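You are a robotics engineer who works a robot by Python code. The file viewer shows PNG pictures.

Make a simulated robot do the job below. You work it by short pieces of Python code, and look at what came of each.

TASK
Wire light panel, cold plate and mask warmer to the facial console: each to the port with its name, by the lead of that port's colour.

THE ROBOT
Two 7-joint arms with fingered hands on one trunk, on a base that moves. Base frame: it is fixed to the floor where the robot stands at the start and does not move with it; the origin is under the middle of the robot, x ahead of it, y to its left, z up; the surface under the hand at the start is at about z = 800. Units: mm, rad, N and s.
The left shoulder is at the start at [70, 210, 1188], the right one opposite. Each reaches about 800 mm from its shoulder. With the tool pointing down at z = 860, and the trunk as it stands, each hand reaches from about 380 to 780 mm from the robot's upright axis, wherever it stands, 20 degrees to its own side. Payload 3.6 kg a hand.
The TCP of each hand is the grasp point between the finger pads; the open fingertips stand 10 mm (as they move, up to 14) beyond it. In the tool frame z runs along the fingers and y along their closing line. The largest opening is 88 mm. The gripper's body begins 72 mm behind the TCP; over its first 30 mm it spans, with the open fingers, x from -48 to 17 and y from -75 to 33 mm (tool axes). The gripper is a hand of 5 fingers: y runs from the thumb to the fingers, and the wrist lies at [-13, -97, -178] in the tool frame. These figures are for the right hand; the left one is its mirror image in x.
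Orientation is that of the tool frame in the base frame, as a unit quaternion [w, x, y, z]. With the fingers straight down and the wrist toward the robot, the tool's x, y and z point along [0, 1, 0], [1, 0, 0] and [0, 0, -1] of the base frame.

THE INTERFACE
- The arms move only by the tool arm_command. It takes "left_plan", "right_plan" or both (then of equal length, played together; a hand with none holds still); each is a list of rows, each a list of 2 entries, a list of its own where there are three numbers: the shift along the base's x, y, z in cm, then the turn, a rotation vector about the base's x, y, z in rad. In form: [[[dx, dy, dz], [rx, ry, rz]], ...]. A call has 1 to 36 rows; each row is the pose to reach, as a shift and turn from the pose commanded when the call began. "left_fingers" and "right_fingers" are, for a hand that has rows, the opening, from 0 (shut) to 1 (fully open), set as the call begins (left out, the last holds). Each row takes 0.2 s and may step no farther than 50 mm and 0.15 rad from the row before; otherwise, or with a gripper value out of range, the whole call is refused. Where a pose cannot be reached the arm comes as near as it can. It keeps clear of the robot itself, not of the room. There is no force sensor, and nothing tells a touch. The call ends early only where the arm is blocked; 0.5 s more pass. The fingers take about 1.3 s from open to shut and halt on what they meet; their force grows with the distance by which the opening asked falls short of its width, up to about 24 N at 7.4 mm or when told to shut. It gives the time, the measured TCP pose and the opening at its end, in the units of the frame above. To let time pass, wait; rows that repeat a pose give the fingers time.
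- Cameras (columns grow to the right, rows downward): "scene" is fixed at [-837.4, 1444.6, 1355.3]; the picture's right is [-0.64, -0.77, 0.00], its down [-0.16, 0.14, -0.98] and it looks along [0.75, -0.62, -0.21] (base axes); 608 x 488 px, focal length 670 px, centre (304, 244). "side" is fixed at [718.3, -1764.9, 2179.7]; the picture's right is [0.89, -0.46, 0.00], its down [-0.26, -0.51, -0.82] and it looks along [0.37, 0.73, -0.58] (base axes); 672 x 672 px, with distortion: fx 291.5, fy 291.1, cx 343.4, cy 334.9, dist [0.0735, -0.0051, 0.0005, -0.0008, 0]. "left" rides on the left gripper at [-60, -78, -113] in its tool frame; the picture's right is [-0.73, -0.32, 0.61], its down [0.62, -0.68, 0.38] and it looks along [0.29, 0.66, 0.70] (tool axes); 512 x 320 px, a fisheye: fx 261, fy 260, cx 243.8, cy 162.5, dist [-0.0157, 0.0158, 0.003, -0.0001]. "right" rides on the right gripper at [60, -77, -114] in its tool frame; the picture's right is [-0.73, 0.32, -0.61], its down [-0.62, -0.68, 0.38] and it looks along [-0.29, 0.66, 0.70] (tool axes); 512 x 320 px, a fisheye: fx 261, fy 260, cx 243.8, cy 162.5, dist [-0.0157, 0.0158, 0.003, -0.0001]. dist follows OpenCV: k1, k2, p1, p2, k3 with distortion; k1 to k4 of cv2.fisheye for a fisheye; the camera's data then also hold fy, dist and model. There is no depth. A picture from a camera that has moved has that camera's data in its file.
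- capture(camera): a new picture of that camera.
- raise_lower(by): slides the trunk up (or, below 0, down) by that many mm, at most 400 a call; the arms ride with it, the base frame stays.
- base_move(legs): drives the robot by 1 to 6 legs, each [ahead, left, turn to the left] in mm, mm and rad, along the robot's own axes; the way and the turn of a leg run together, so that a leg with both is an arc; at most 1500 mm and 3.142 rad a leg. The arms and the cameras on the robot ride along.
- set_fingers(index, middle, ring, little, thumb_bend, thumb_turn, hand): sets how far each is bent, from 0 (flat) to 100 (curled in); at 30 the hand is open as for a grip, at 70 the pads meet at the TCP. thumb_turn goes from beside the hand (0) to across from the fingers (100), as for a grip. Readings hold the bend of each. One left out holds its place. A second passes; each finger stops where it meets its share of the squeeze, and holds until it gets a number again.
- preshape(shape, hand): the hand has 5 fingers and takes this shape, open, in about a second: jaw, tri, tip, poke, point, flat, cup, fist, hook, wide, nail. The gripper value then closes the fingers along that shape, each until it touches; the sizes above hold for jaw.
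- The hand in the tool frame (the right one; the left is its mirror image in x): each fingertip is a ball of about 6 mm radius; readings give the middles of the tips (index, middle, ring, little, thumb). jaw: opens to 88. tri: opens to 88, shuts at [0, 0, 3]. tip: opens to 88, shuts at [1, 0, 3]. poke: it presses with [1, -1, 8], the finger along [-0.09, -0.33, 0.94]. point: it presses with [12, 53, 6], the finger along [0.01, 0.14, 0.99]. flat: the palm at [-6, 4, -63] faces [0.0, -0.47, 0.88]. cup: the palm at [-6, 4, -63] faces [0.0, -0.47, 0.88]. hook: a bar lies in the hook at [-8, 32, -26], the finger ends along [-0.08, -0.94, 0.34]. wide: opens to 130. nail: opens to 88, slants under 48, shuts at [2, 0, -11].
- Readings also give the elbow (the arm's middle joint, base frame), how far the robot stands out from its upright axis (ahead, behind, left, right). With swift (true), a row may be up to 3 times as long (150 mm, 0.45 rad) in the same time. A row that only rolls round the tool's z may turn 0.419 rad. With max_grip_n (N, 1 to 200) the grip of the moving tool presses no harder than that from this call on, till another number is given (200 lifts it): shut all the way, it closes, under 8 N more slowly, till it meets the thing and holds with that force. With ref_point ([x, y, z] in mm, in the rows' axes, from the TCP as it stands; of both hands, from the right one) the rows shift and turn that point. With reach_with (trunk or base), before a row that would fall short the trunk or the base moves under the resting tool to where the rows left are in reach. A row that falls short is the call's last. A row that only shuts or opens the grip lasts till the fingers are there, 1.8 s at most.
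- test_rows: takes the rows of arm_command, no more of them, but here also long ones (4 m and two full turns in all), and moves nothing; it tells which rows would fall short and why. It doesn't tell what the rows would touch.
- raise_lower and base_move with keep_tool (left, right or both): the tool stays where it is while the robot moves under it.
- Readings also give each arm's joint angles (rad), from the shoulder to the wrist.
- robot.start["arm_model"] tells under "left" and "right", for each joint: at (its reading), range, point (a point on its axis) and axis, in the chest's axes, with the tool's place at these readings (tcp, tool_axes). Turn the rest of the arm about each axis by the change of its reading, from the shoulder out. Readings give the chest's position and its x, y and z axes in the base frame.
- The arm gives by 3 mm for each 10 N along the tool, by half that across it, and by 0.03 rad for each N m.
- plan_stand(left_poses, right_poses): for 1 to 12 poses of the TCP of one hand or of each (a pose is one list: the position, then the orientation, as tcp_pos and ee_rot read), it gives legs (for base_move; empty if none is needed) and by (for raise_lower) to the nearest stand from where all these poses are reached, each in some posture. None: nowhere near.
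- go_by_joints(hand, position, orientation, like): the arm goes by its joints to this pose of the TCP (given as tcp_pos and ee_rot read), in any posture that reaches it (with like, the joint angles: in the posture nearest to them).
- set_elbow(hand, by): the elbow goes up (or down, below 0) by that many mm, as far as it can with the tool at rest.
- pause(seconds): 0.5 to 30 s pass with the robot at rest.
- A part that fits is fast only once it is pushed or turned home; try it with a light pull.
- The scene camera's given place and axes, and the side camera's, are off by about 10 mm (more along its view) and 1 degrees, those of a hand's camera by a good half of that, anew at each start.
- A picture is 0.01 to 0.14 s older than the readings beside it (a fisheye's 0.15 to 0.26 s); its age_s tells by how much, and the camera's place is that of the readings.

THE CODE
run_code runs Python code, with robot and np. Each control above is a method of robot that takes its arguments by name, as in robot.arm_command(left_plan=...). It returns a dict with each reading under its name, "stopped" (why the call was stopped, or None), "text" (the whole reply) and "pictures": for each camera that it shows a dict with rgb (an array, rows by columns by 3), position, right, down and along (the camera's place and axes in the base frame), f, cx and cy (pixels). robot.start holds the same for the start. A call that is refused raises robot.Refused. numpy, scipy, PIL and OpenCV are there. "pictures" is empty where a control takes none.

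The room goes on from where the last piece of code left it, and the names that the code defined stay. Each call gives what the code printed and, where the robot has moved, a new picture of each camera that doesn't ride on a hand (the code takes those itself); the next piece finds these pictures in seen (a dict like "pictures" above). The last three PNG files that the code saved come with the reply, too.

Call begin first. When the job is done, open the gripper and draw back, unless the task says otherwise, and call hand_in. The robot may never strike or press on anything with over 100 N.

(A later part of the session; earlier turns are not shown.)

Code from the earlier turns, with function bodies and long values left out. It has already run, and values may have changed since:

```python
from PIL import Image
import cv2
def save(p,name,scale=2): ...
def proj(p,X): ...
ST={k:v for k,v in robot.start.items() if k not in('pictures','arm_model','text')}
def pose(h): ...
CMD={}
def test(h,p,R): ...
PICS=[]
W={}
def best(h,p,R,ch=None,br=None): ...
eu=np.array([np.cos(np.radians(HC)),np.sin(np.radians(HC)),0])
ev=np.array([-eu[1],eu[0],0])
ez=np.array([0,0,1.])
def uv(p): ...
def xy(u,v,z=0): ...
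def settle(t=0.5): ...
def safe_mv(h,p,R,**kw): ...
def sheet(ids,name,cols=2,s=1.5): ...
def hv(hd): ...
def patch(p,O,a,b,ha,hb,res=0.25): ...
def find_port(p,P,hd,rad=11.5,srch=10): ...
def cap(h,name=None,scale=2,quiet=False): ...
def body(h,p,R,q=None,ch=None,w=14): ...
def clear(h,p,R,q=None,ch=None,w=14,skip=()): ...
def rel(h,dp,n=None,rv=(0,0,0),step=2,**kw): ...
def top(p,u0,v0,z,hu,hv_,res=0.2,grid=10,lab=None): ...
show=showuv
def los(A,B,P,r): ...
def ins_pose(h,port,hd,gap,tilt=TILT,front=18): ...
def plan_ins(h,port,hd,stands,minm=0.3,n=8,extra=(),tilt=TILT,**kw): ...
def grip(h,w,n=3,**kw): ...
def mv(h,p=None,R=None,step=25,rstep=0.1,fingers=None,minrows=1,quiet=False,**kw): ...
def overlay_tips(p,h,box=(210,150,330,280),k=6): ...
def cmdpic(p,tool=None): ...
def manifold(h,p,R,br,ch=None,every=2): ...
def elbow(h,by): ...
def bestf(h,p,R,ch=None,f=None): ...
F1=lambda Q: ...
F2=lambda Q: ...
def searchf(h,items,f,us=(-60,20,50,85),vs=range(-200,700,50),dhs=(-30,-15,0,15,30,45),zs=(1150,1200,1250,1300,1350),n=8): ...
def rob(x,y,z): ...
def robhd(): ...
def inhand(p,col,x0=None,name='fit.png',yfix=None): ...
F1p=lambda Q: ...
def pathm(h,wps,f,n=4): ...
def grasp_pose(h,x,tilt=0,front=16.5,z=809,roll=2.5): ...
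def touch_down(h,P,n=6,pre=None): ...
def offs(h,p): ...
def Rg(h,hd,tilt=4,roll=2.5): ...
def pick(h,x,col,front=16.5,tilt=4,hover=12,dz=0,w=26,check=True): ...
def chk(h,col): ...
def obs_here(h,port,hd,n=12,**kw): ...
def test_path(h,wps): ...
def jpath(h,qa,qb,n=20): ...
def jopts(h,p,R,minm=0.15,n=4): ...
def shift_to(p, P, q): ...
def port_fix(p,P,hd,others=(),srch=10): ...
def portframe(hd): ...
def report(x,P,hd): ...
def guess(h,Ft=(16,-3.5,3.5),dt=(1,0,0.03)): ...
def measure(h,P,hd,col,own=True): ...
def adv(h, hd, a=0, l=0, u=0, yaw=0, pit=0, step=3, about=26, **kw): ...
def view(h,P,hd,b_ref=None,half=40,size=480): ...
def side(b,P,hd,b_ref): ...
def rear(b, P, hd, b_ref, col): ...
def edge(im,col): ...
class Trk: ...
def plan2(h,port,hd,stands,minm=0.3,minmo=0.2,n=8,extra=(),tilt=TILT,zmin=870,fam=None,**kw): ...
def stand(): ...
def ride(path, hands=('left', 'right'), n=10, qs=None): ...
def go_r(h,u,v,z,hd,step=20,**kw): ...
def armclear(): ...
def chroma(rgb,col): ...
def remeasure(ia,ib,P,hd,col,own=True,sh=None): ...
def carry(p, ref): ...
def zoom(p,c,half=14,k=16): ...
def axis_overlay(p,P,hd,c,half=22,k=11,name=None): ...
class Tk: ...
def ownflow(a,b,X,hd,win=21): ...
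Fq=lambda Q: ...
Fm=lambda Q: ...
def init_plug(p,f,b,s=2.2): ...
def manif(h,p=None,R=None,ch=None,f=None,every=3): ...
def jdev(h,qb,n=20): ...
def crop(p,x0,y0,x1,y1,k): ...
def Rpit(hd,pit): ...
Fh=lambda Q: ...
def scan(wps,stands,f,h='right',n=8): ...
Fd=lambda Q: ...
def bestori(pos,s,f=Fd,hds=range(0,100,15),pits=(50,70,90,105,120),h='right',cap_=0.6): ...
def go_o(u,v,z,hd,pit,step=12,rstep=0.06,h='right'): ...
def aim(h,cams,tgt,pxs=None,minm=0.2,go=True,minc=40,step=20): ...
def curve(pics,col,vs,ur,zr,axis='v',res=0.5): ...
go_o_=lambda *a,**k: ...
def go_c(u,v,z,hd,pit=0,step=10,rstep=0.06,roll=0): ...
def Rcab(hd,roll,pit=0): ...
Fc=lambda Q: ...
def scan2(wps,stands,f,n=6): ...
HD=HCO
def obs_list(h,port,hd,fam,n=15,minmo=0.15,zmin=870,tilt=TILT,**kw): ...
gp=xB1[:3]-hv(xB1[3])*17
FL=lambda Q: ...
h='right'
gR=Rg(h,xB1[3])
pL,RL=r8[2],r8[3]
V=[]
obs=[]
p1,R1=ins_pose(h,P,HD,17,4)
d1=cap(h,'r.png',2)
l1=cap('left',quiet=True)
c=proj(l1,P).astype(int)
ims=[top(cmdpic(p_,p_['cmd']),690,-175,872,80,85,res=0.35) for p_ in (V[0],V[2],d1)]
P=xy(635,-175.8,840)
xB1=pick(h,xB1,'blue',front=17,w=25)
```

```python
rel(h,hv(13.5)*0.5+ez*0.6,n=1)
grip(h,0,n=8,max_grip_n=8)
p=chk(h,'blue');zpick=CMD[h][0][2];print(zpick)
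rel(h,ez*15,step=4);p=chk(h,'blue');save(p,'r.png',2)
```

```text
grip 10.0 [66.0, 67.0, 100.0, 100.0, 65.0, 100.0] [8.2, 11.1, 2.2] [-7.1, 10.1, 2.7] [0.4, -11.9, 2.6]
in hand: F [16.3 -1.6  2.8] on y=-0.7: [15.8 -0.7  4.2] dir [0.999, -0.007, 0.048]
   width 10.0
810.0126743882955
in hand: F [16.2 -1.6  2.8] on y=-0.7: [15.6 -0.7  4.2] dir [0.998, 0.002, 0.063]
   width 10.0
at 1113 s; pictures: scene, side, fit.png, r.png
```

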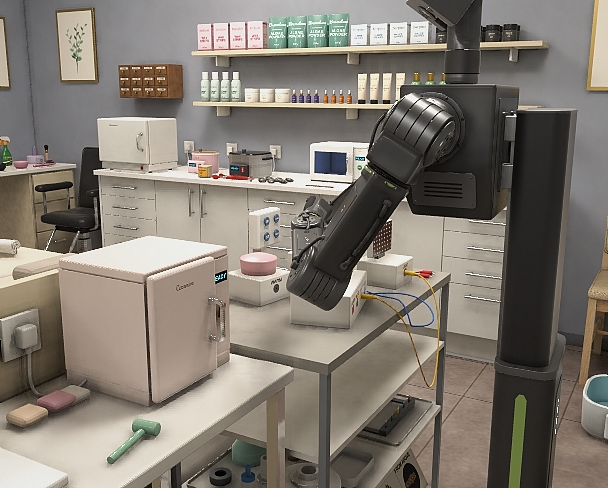

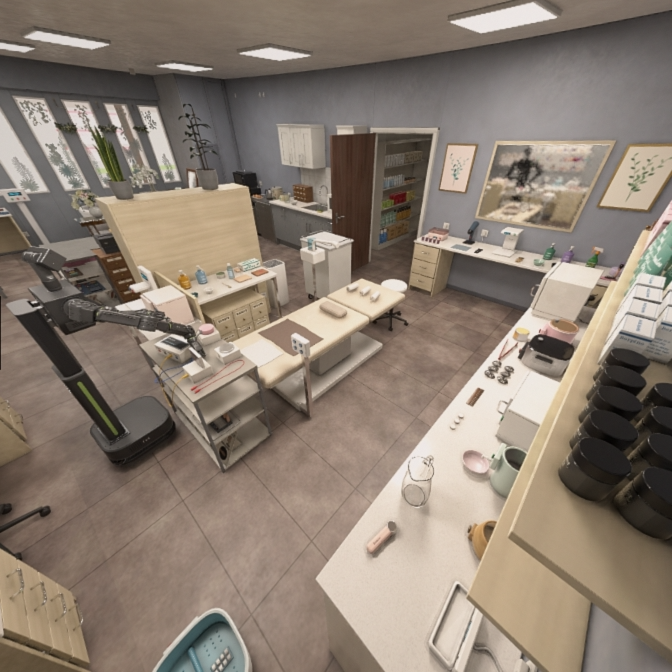

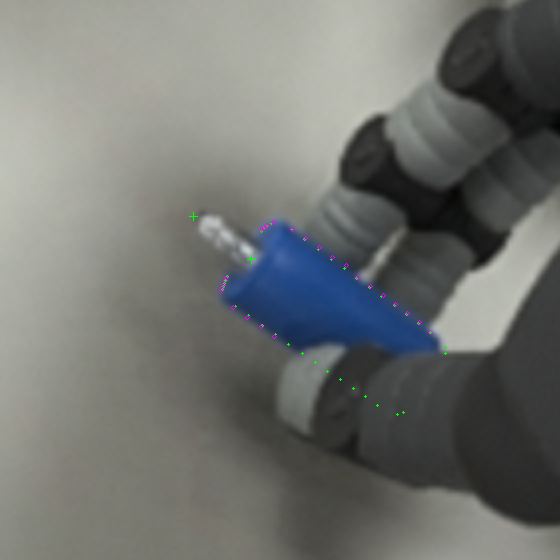

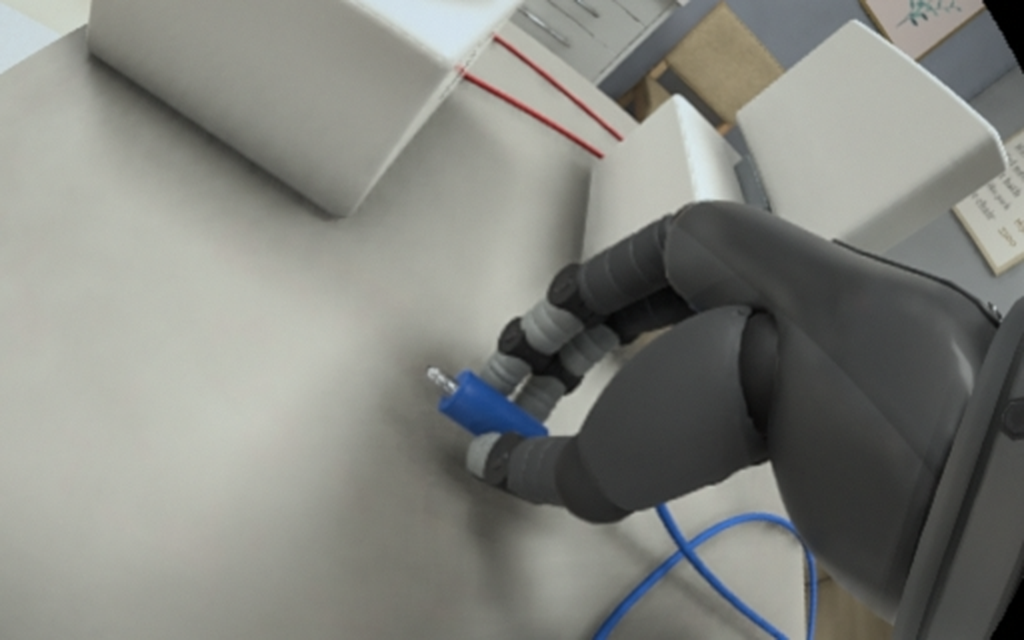

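```python
go_r(h,599,-70,843.5,HD,step=8,quiet=True);p=chk(h,'blue')
go_r(h,601,-125,843.5,HD,step=8,quiet=True);p=chk(h,'blue')
go_r(h,600.5,-174.2,843.5,HD,step=8);p=chk(h,'blue');save(p,'r.png',2)
print(test_path('left',[(pL,RL)]))
PA,rA=body('right',*pose('right'),np.array(ST['right_joint angles']))
for dv,dz in [(0,0),(0,15),(20,15),(40,25)]:
    pp=pL+ev*dv+ez*dz;PB,rB=body('left',pp,RL,best('left',pp,RL)[1]);print(dv,dz,clear('left',pp,RL),(np.linalg.norm(PA[:,None]-PB[None],axis=2)-rA[:,None]-rB[None]).min().round(),test('left',pp,RL)[:80])
```

```text
in hand: F [16.5 -1.5  2.6] on y=-0.7: [16.  -0.7  3.8] dir [0.998, 0.011, 0.064]
   width 9.8
in hand: F [16.4 -1.6  2.7] on y=-0.7: [15.9 -0.7  3.9] dir [0.999, -0.001, 0.051]
   width 9.8
right uv [ 597.4 -173.3  842.7] cmd [ 600.5 -174.2  843.5] w 10.1 q [1.15, 0.87, -1.94, 0.87, 0.99, -1.04, 2.16]
in hand: F [16.3 -1.4  2.3] on y=-0.7: [15.9 -0.7  3.3] dir [1.0, 0.007, 0.029]
   width 10.1
every row is in reach
0 0 [(36.0, 'console', 35), (121.0, 'table', 35), (148.0, 'pot', 12)] 110.0 every row is in reach
left fingertips at the last pose, as now bent (base frame)
0 15 [(51.0, 'console', 35), (136.0, 'table', 35), (155.0, 'pot', 12)] 107.0 every row is in reach
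left fingertips at the last pose, as now bent (base frame)
20 15 [(51.0, 'console', 35), (136.0, 'table', 35), (155.0, 'pot', 12)] 126.0 every row is in reach
left fingertips at the last pose, as now bent (base frame)
40 25 [(61.0, 'console', 35), (145.0, 'cabinet', 34), (146.0, 'table', 35)] 145.0 every row is in reach
left fingertips at the last pose, as now bent (base frame)
at 1119 s; pictures: scene, side, fit.png, r.png
```

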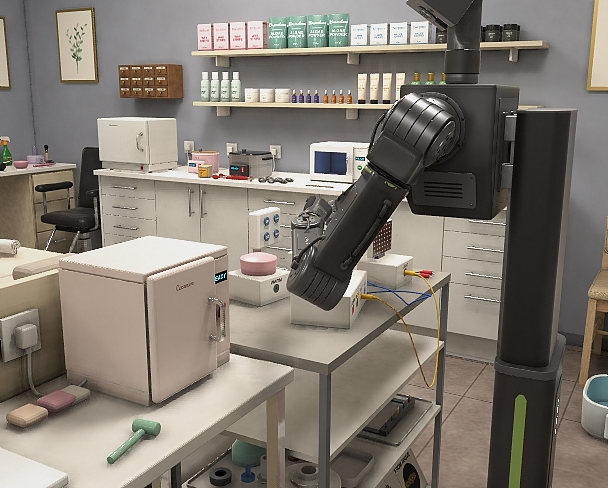

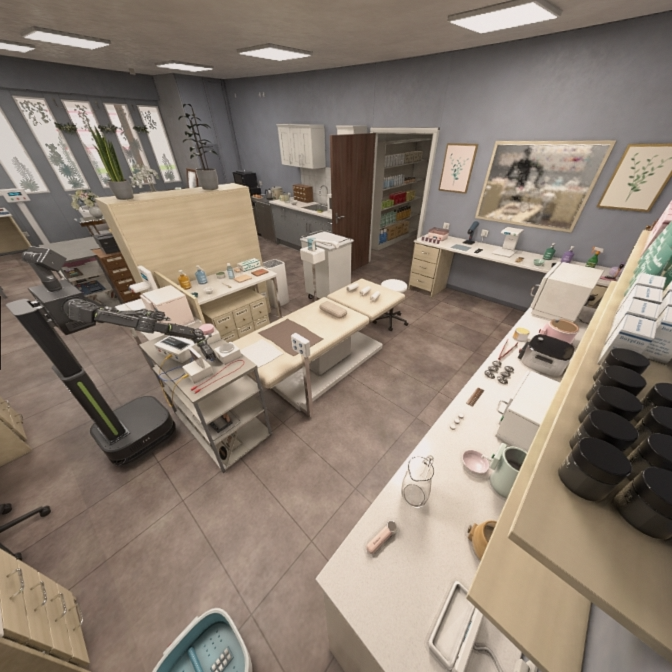

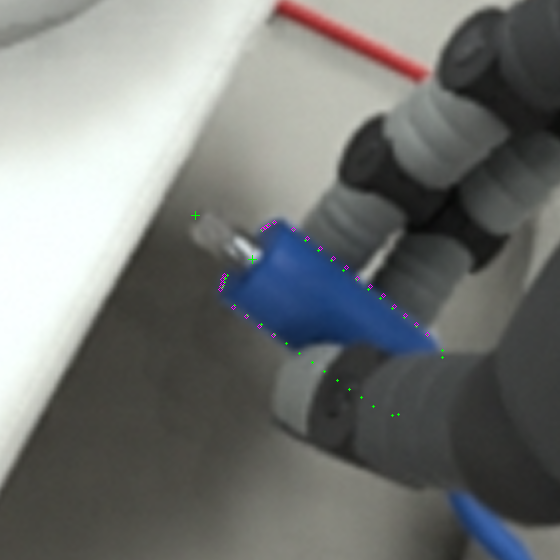

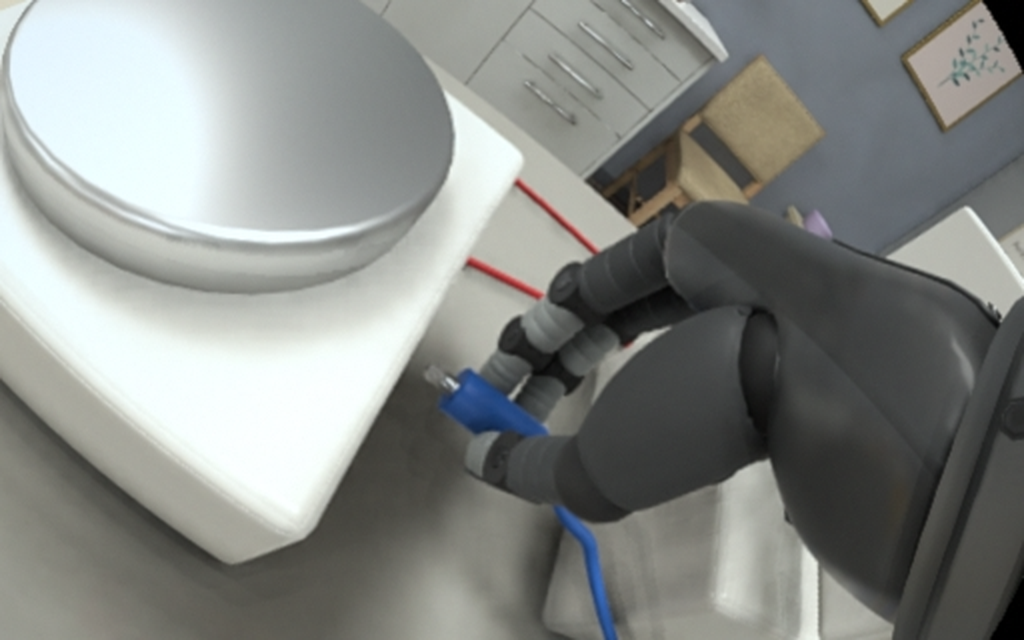

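```python
ok=None
for du,dv,dz in [(10,-60,5),(0,-60,5),(0,-40,5),(0,-20,5),(0,0,5)]:
    pp=pL+eu*du+ev*dv+ez*dz;PB,rB=body('left',pp,RL,best('left',pp,RL)[1]);c1=(np.linalg.norm(PA[:,None]-PB[None],axis=2)-rA[:,None]-rB[None]).min().round();t=test('left',pp,RL)[:80].split('\n')[0];print(du,dv,dz,clear('left',pp,RL),c1,t)
    if ok is None and c1>45 and t.startswith('every'):ok=pp
safe_mv('left',ok,RL,step=25)
settle();b=cap('left',quiet=True);b2,im,c=port_fix(b,P,HD);bref=b2
a=cap(h,quiet=True);xa=inhand(a,'blue',name=None)
im2,_,_=view(h,P,HD,bref)
c=proj(b2,P).astype(int);z=cv2.resize(np.ascontiguousarray(np.rot90(b['rgb'][c[1]-45:c[1]+25,c[0]-35:c[0]+25],-1)),None,fx=12,fy=12,interpolation=cv2.INTER_CUBIC)
Image.fromarray(z).save('l.png');Image.fromarray(im2).save('v.png')
Image.fromarray(np.hstack([top(cmdpic(a,a['cmd']),670,-175,872,60,85,res=0.25),top(a,670,-175,872,60,85,res=0.25)])).save('t.png')
```

```text
10 -60 5 [(41.0, 'console', 35), (126.0, 'table', 35), (143.0, 'pot', 12)] 52.0 every row is in reach
0 -60 5 [(41.0, 'console', 35), (126.0, 'table', 35), (152.0, 'pot', 12)] 52.0 every row is in reach
0 -40 5 [(41.0, 'console', 35), (126.0, 'table', 35), (150.0, 'pot', 12)] 71.0 every row is in reach
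0 -20 5 [(41.0, 'console', 35), (126.0, 'table', 35), (150.0, 'pot', 12)] 90.0 every row is in reach
0 0 5 [(41.0, 'console', 35), (126.0, 'table', 35), (150.0, 'pot', 12)] 109.0 every row is in reach
left uv [ 535.    48.4 1008.8] cmd [ 535.7   47.5 1008.6] w 13.0 q [0.78, -0.26, -1.49, 0.93, 0.8, 0.37, -0.82]
   left port corr 0.95 shift [ 0.6 -0.1  1.2]
in hand: F [16.4 -1.5  2.2] on y=-0.7: [15.9 -0.7  3.3] dir [1.0, 0.005, 0.026]
  tcp [-37.4   0.7   2.8] cmd [-34.5  -0.1   3.5] w 10.2
at 1124 s; pictures: scene, side, l.png, v.png, t.png
```

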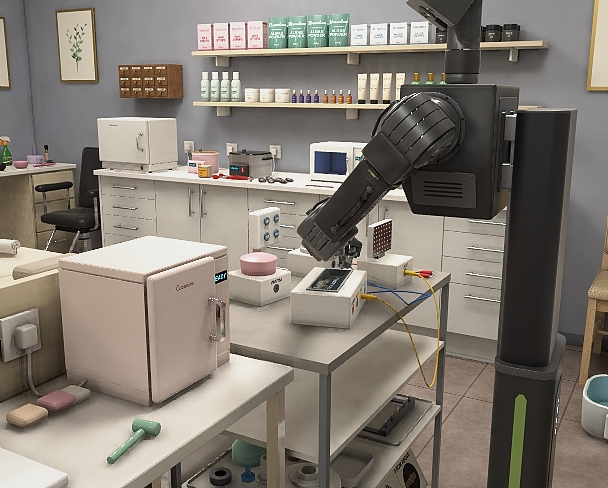

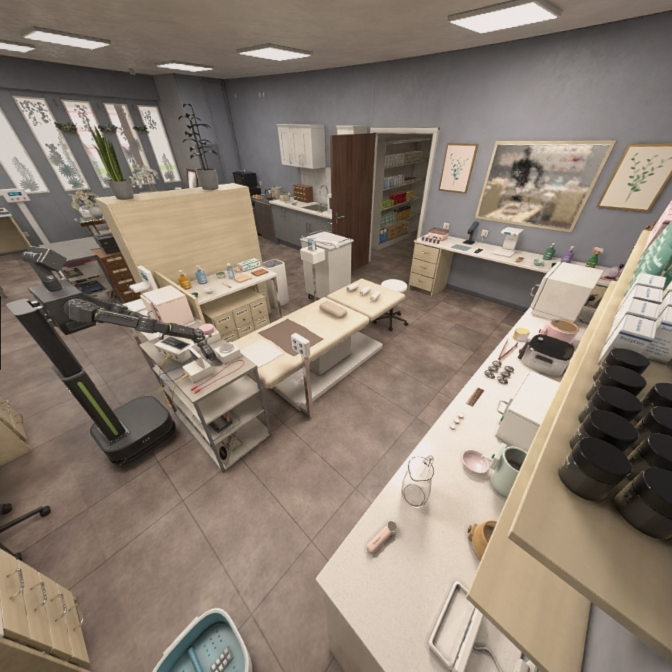

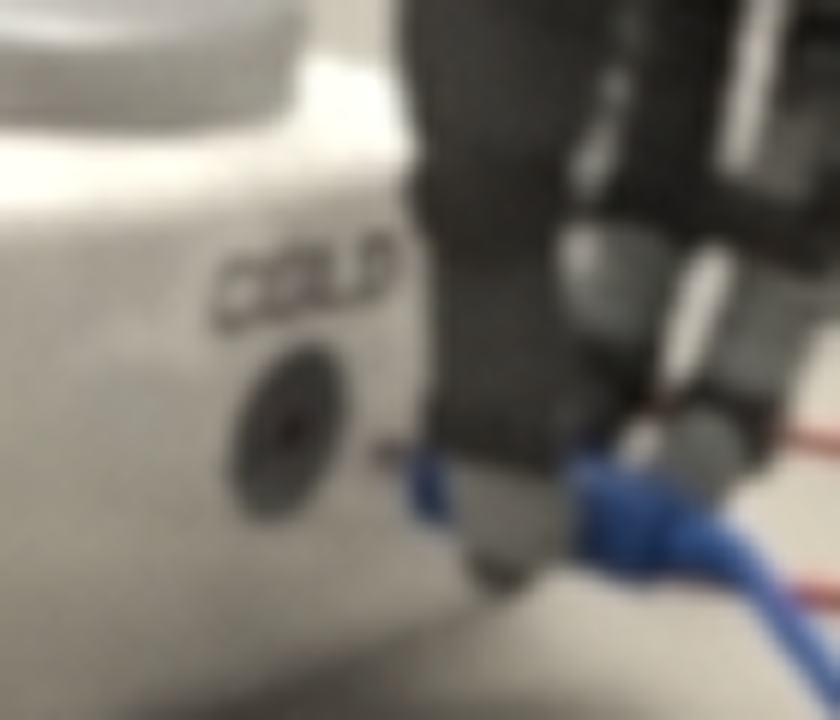

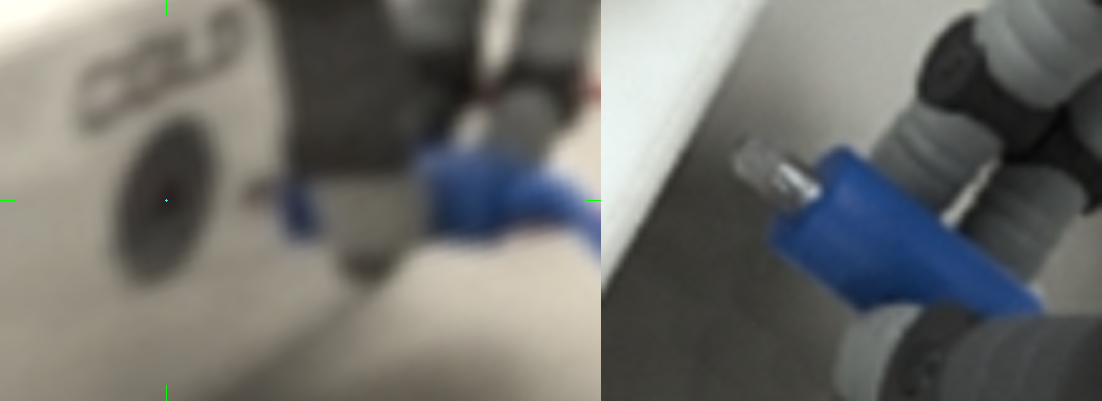

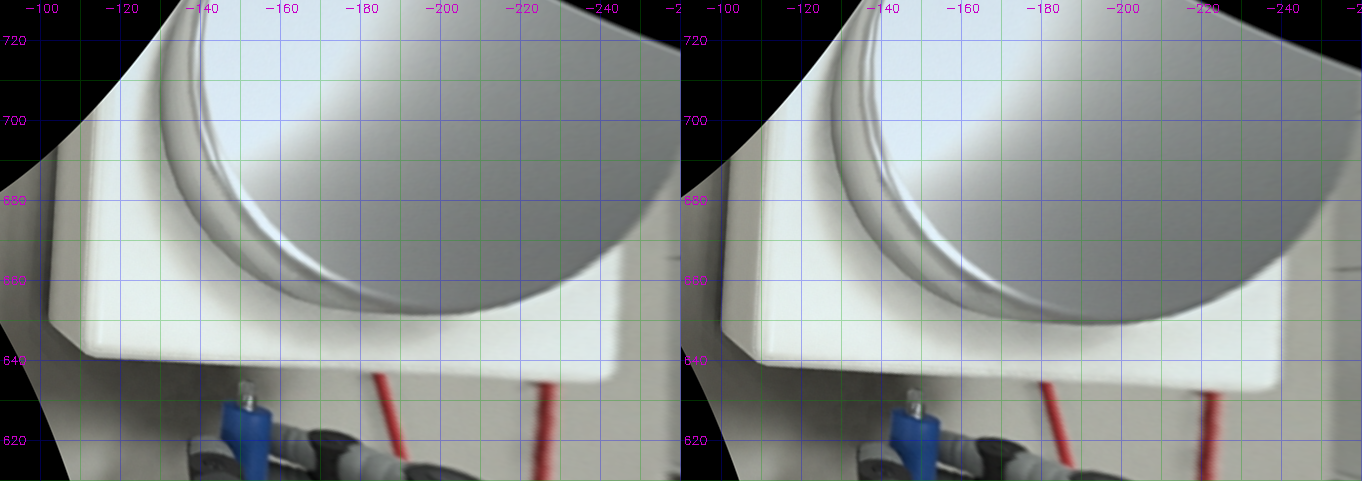

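```python
T=Tk(h,P,HD,bref,'blue',[(0,8,22),(0,64,31)])
T.look()
T.step(a=6,l=-0.3,u=-0.5)
T.step(a=3)
T.step(a=2)
T.step(a=2)
T.step(a=2)
T.sheet();x=inhand(T.a,'blue')
```

```text
cmd [-34.5  -0.1   3.5] read [-37.4   0.7   2.8] hand 0.0 rear 47.9 z 1.2 dev [0.0, 0.0] w 9.7
cmd [-28.5  -0.4   3. ] read [-30.4   0.3   3.5] hand nan rear 44.9 z 1.7 dev [1.2, 2.9] w 9.7
cmd [-25.5  -0.4   3. ] read [-24.9   1.1   1.1] hand nan rear 38.9 z 0.2 dev [10.9, 3.5] w 9.7
cmd [-23.5  -0.4   3. ] read [-24.4   1.6   2. ] hand nan rear 40.4 z 1.9 dev [10.5, 3.6] w 9.6
cmd [-21.5  -0.4   3. ] read [-22.4   0.    2.5] hand nan rear 38.9 z 1.7 dev [10.8, 4.9] w 9.7
cmd [-19.5  -0.4   3. ] read [-21.9   1.2   2.9] hand nan rear 38.8 z 1.6 dev [11.3, 5.2] w 8.4
in hand: F [18.3 -1.5  3.9] on y=-0.7: [17.9 -0.7  5.1] dir [0.98, -0.016, 0.2]
at 1132 s; pictures: scene, side, t.png, fit.png
```

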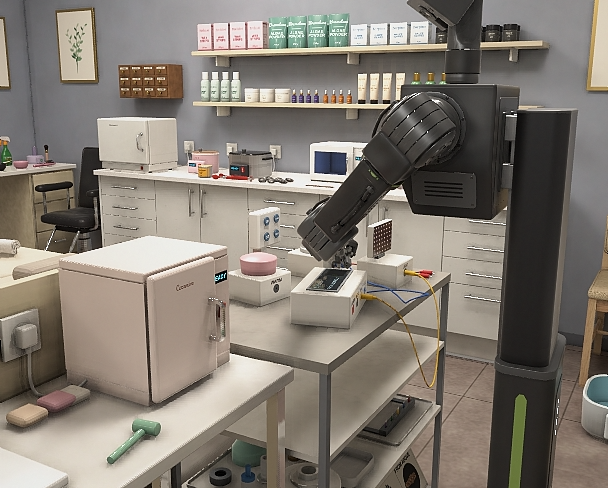

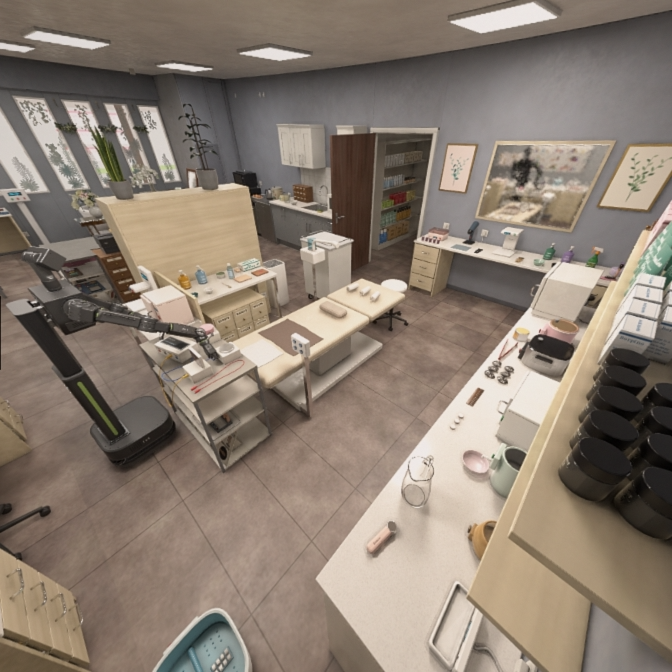

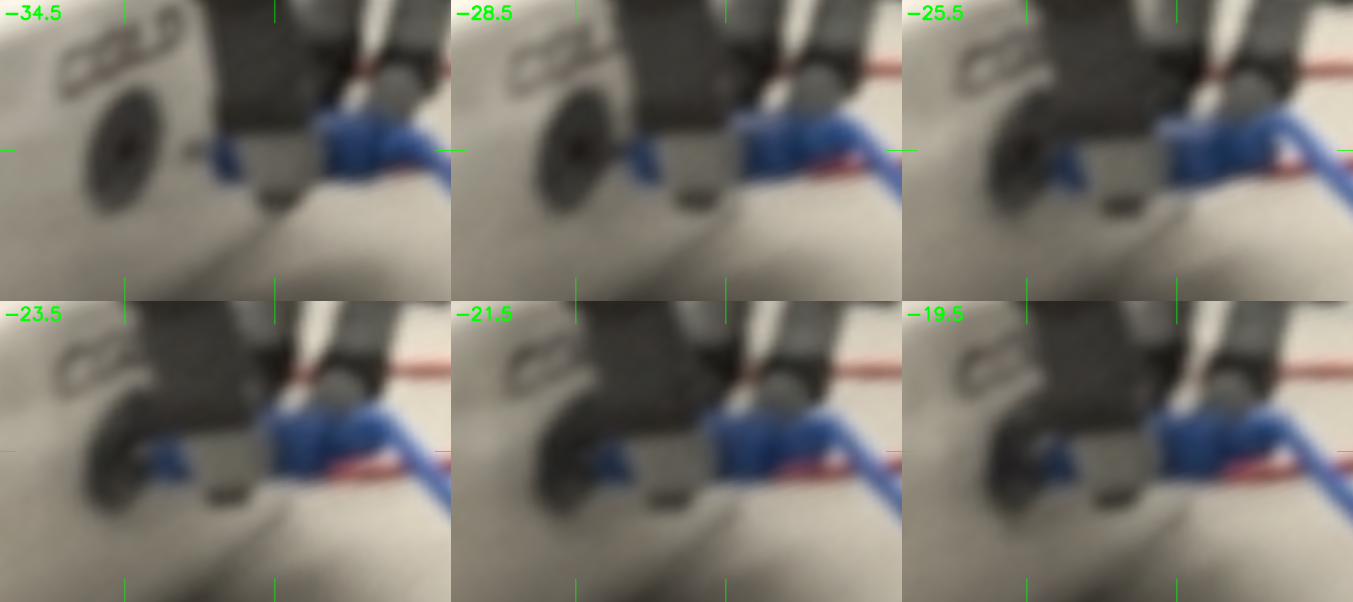

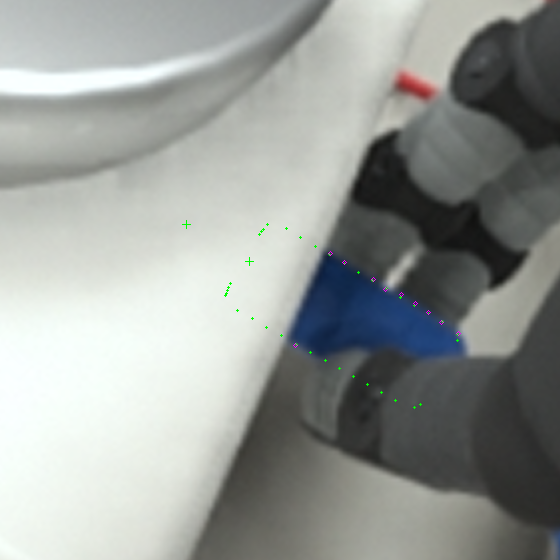

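```python
def avg(hh,n=4):
    ps=[cap(hh,quiet=True) for i in range(n)];p=dict(ps[-1]);p['rgb']=np.mean([q['rgb'].astype(np.float32) for q in ps],0).round().astype(np.uint8);return p
bb=T.fixp(avg('left'));aa=cap(h,quiet=True)
def sideim(b,half=30,res=0.1,gam=0.7):
    im=patch(b,T.P-hv(T.hd)*18,-hv(T.hd),-ez,half+5,half-10,res)[0];im=(255*(im/255.)**gam).astype(np.uint8).copy()
    for x in range(0,50,10):
        X=int((half+5-18+x)/res);cv2.line(im,(X,0),(X,25),(0,255,0),1);cv2.line(im,(X,im.shape[0]-25),(X,im.shape[0]),(0,255,0),1)
    for z in(-6.5,0,6.5):
        Y=int((half-10-z)/res);cv2.line(im,(0,Y),(25,Y),(0,255,0),1);cv2.line(im,(im.shape[1]-25,Y),(im.shape[1],Y),(0,255,0),1)
    return im
Image.fromarray(np.vstack([sideim(T.b0),sideim(bb)])).save('v.png')
save(aa,'r.png',2)
print(ST['right_fingertips'],ST['right_width'])
```

```text
[[6.9, 7.9, 1.5], [-8.0, 9.2, 2.4], [-20.9, -2.8, -54.7], [-31.6, -5.1, -59.5], [-1.1, -10.0, 2.0]] 8.4
at 1132 s; pictures: v.png, r.png
```

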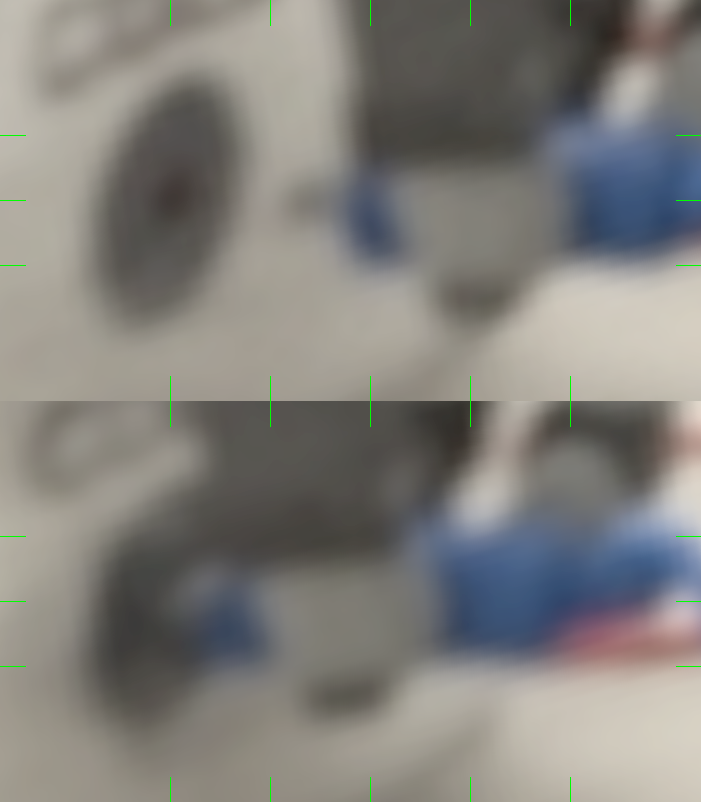

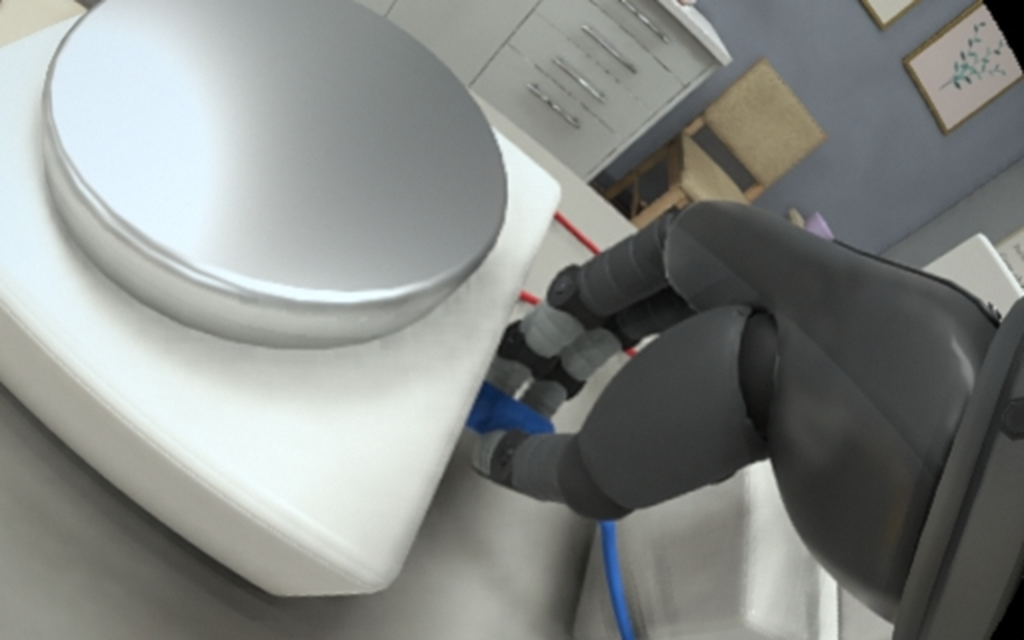

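```python
a0=[p_ for p_ in PICS if p_.get('hand')=='right' and p_['id']>T.b0['id']-2 and p_['id']<T.bb['id']+1]
print([p_['id'] for p_ in a0])
rows=[]
for p_ in (a0[0],a0[2],a0[-1]):
    q_=cmdpic(p_,p_['cmd'])
    rows.append(np.vstack([top(q_,632,-172,872,12,25,res=0.1,grid=5),top(q_,612,-175,840,32,25,res=0.1,grid=5)]))
Image.fromarray(np.hstack(rows)).save('t.png')
```

```text
[446, 448, 450, 452, 454, 456]
at 1132 s; pictures: t.png
```

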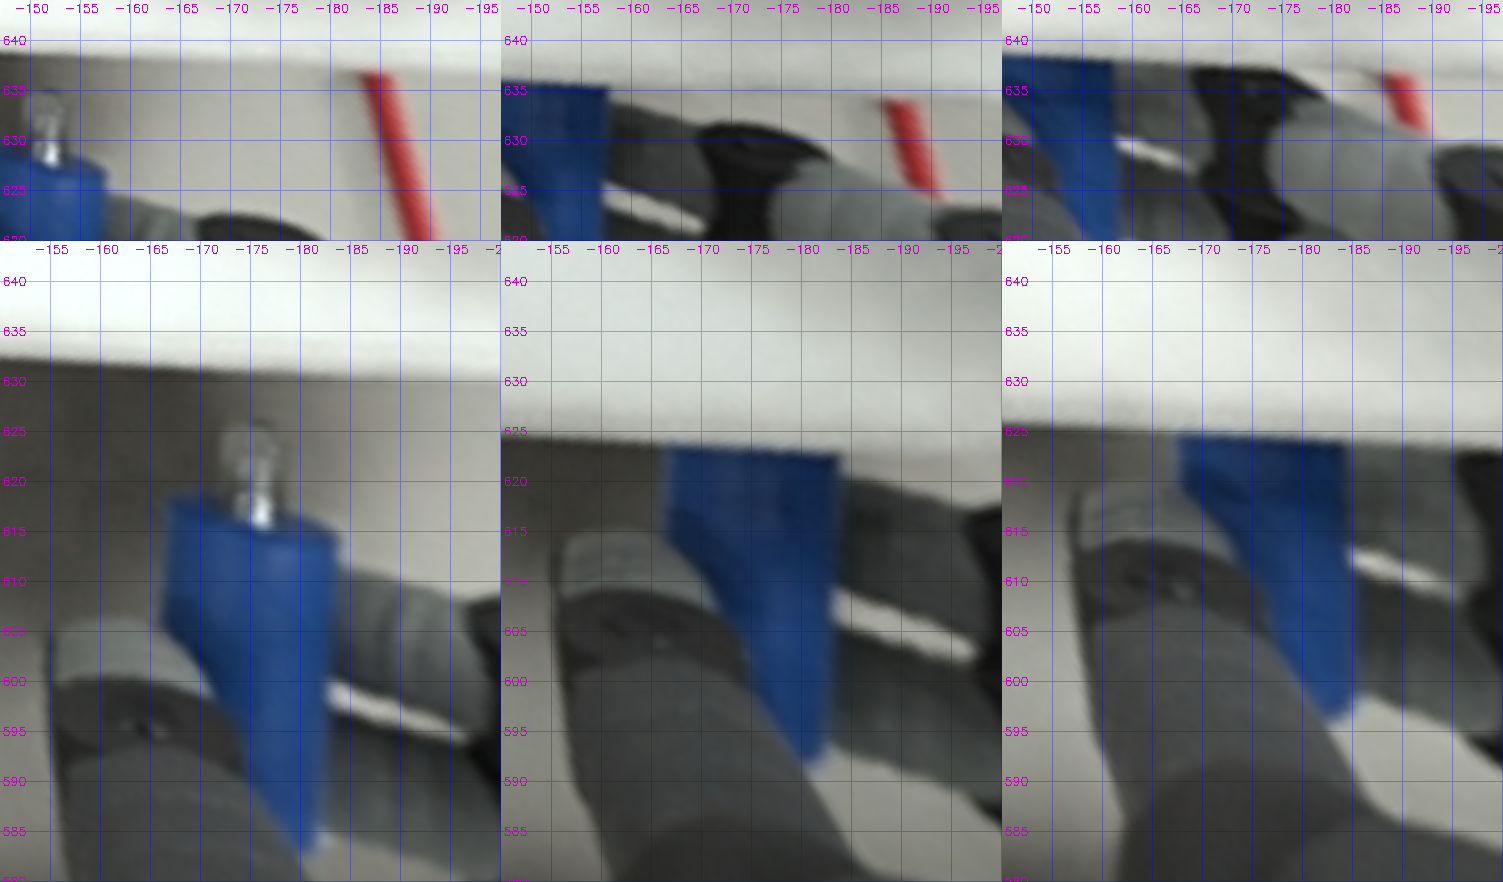

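```python
def own(ps,name='t.png',P_=None):
    rows=[]
    for p_ in ps:
        q_=cmdpic(p_,p_['cmd'])
        rows.append(np.vstack([top(q_,634,-176,872,8,18,res=0.1,grid=5),top(q_,609,-176,840,22,18,res=0.1,grid=5)]))
    Image.fromarray(np.hstack(rows)).save(name)
T.step(l=1.5);a1=T.a;print(ST['right_fingertips'])
own([a0[3],a0[4],a0[5],a1])
Image.fromarray(np.vstack([sideim(bb),sideim(T.bb)])).save('v.png')
```

```text
cmd [-19.5   1.1   3. ] read [-21.6   1.2   3.2] hand nan rear 37.2 z 1.6 dev [11.5, 5.4] w 7.9
[[6.9, 7.9, 1.5], [-6.8, 8.6, 3.6], [-20.9, -2.8, -54.7], [-31.6, -5.1, -59.5], [-1.1, -10.0, 2.0]]
at 1133 s; pictures: scene, side, t.png, v.png
```

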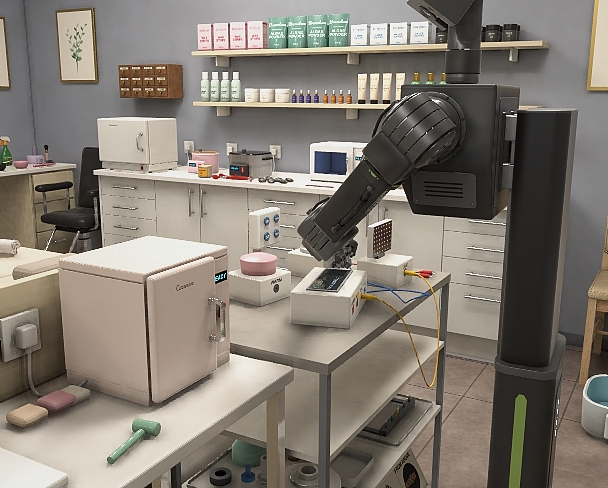

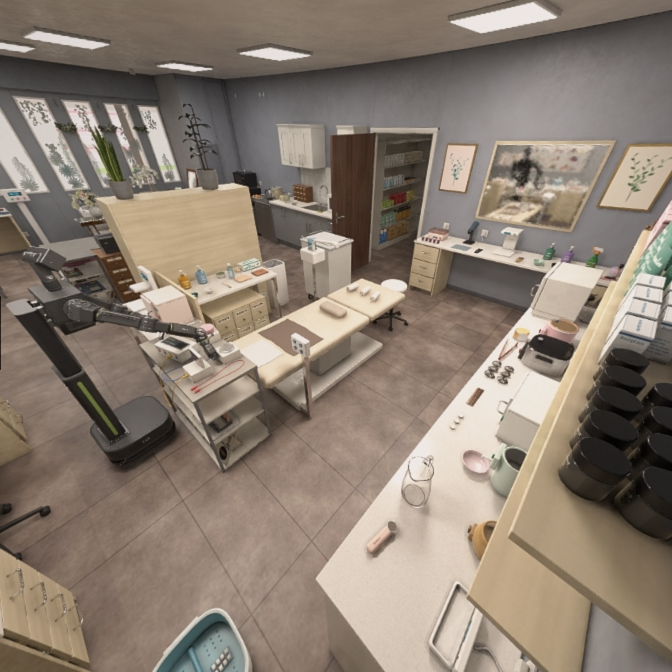

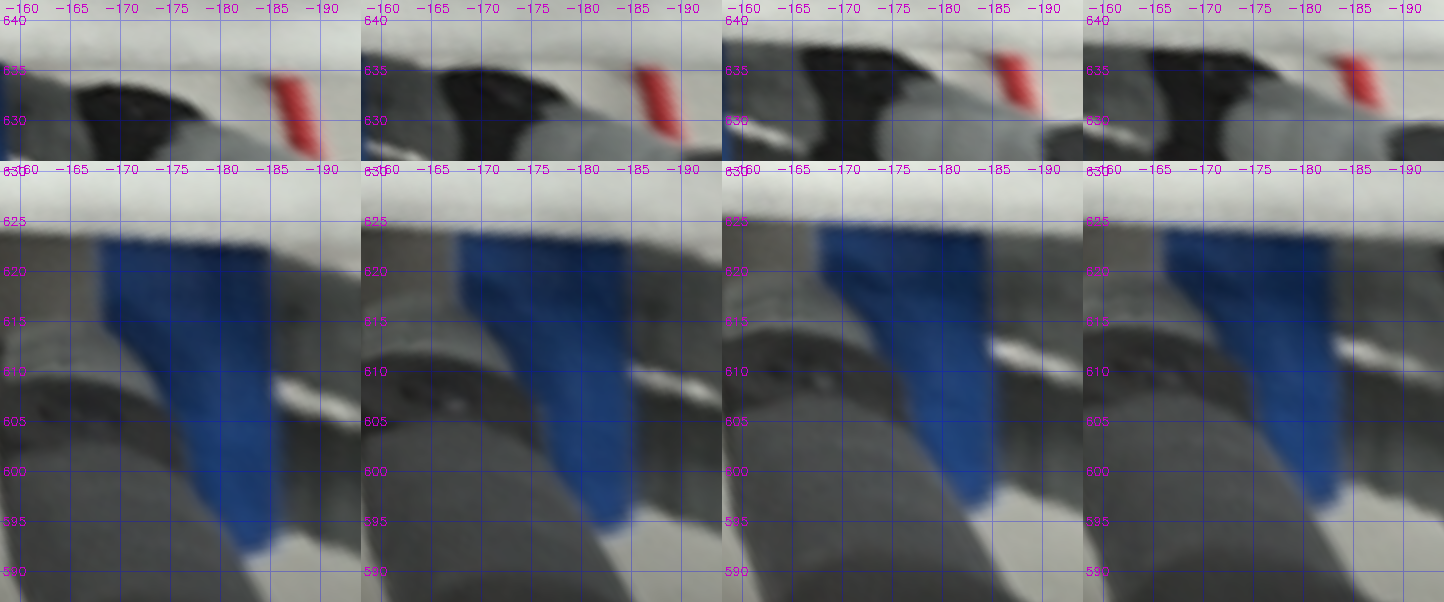

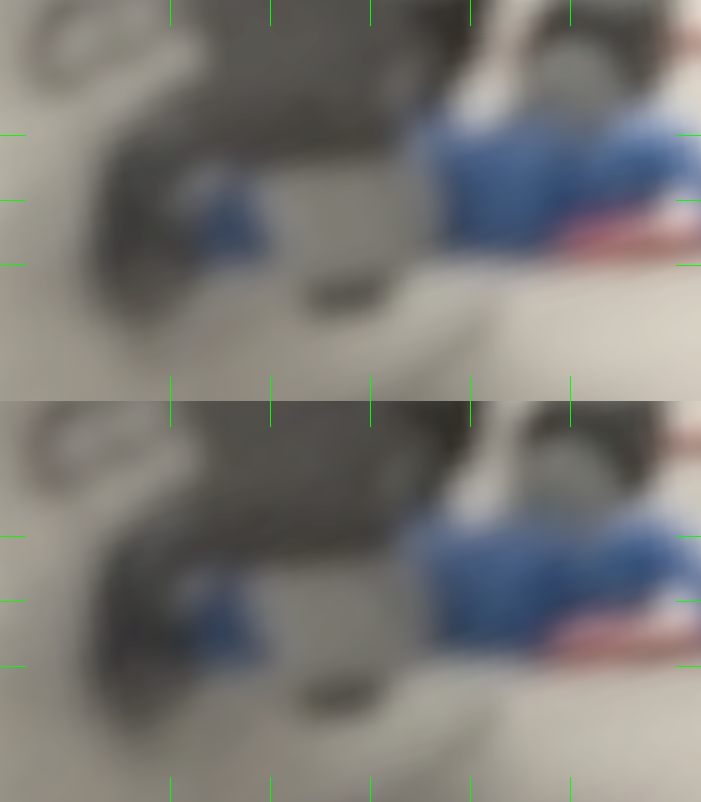

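```python
T.step(a=0.8,l=0.5,u=-1.3);a2=T.a;b2_=T.bb;print(ST['right_fingertips'])
T.step(a=1.2);a3=T.a;print(ST['right_fingertips'])
own([a1,a2,a3])
Image.fromarray(np.vstack([sideim(b2_),sideim(T.bb)])).save('v.png')
```

```text
cmd [-18.7   1.6   1.7] read [-20.3   1.4   0.7] hand nan rear 35.9 z -0.5 dev [-0.1, 4.5] w 9.2
[[6.9, 7.9, 1.5], [-8.2, 8.1, 3.0], [-20.9, -2.8, -54.7], [-31.6, -5.1, -59.5], [0.2, -11.2, 2.2]]
cmd [-17.5   1.6   1.7] read [-20.    1.8   0. ] hand nan rear 46.7 z 1.0 dev [14.0, 5.6] w 9.1
[[6.9, 7.9, 1.5], [-8.2, 8.1, 3.0], [-20.9, -2.8, -54.7], [-31.6, -5.1, -59.5], [0.2, -10.9, 1.5]]
at 1135 s; pictures: scene, side, t.png, v.png
```

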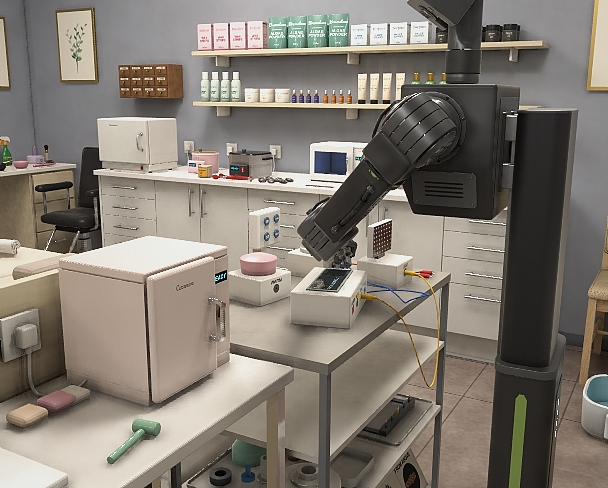

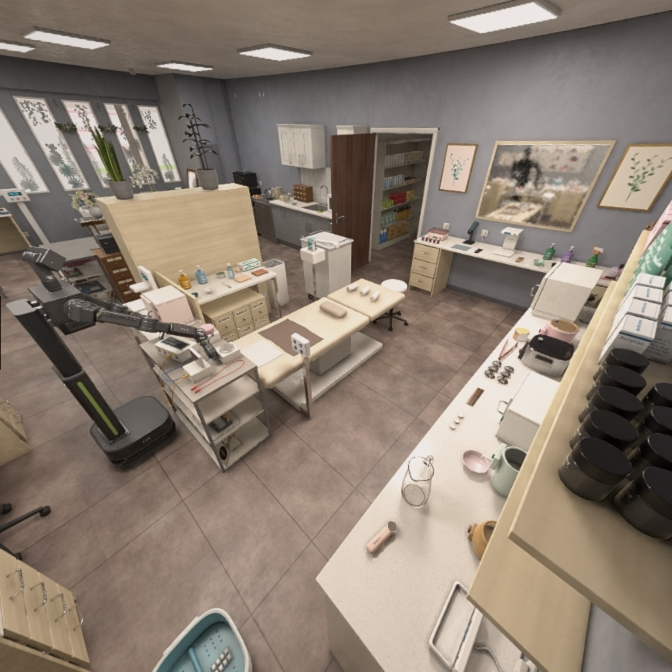

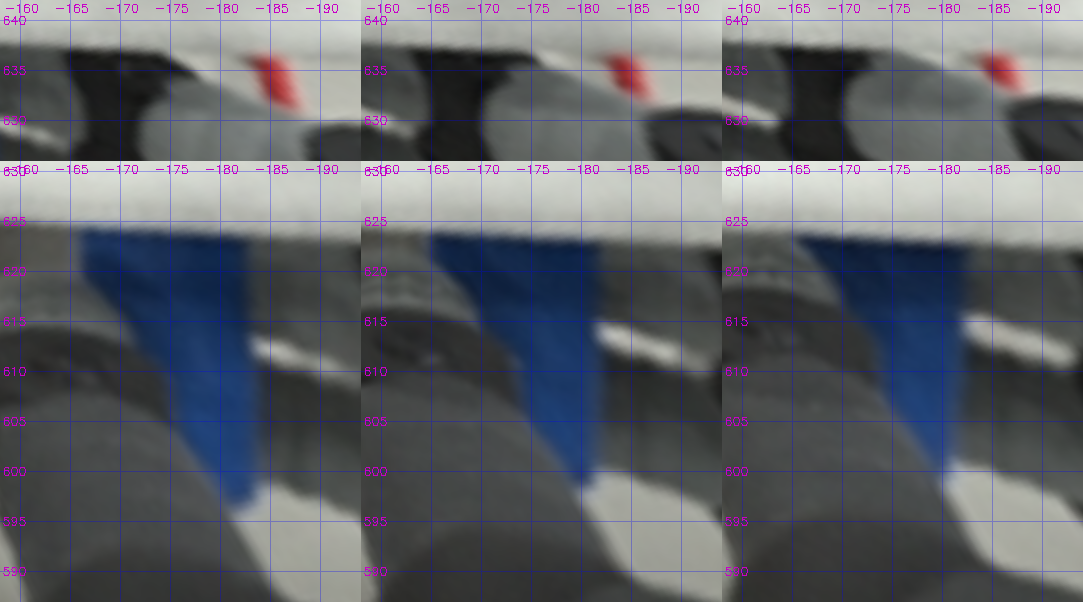

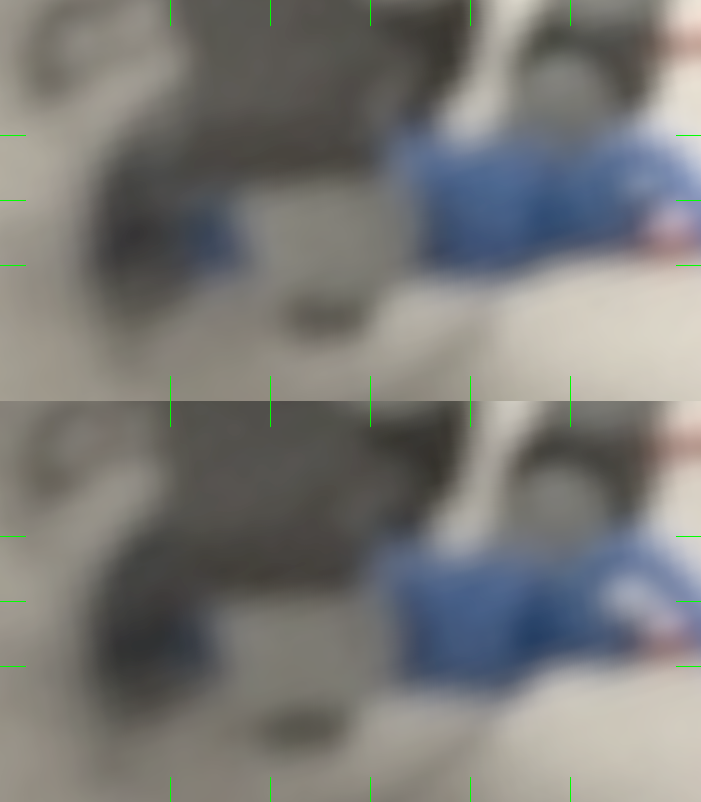

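```python
T.step(a=0.8,l=-0.5,u=1.5);a4=T.a;b2_=T.bb;print(ST['right_fingertips'])
T.step(a=1.2);a5=T.a;print(ST['right_fingertips'])
own([a3,a4,a5])
Image.fromarray(np.vstack([sideim(b2_),sideim(T.bb)])).save('v.png')
```

```text
cmd [-16.7   1.1   3.2] read [-19.6   1.    2.2] hand nan rear 37.4 z 1.1 dev [14.1, 5.5] w 8.3
[[7.1, 8.9, 2.9], [-7.8, 8.3, 3.7], [-20.9, -2.8, -54.7], [-31.6, -5.1, -59.5], [0.2, -11.0, 1.9]]
cmd [-15.5   1.1   3.2] read [-18.    2.4   2.1] hand nan rear 37.4 z 1.0 dev [14.7, 5.6] w 8.2
[[7.1, 8.9, 2.9], [-7.8, 8.3, 3.7], [-20.9, -2.8, -54.7], [-31.6, -5.1, -59.5], [0.8, -10.1, 2.0]]
at 1137 s; pictures: scene, side, t.png, v.png
```

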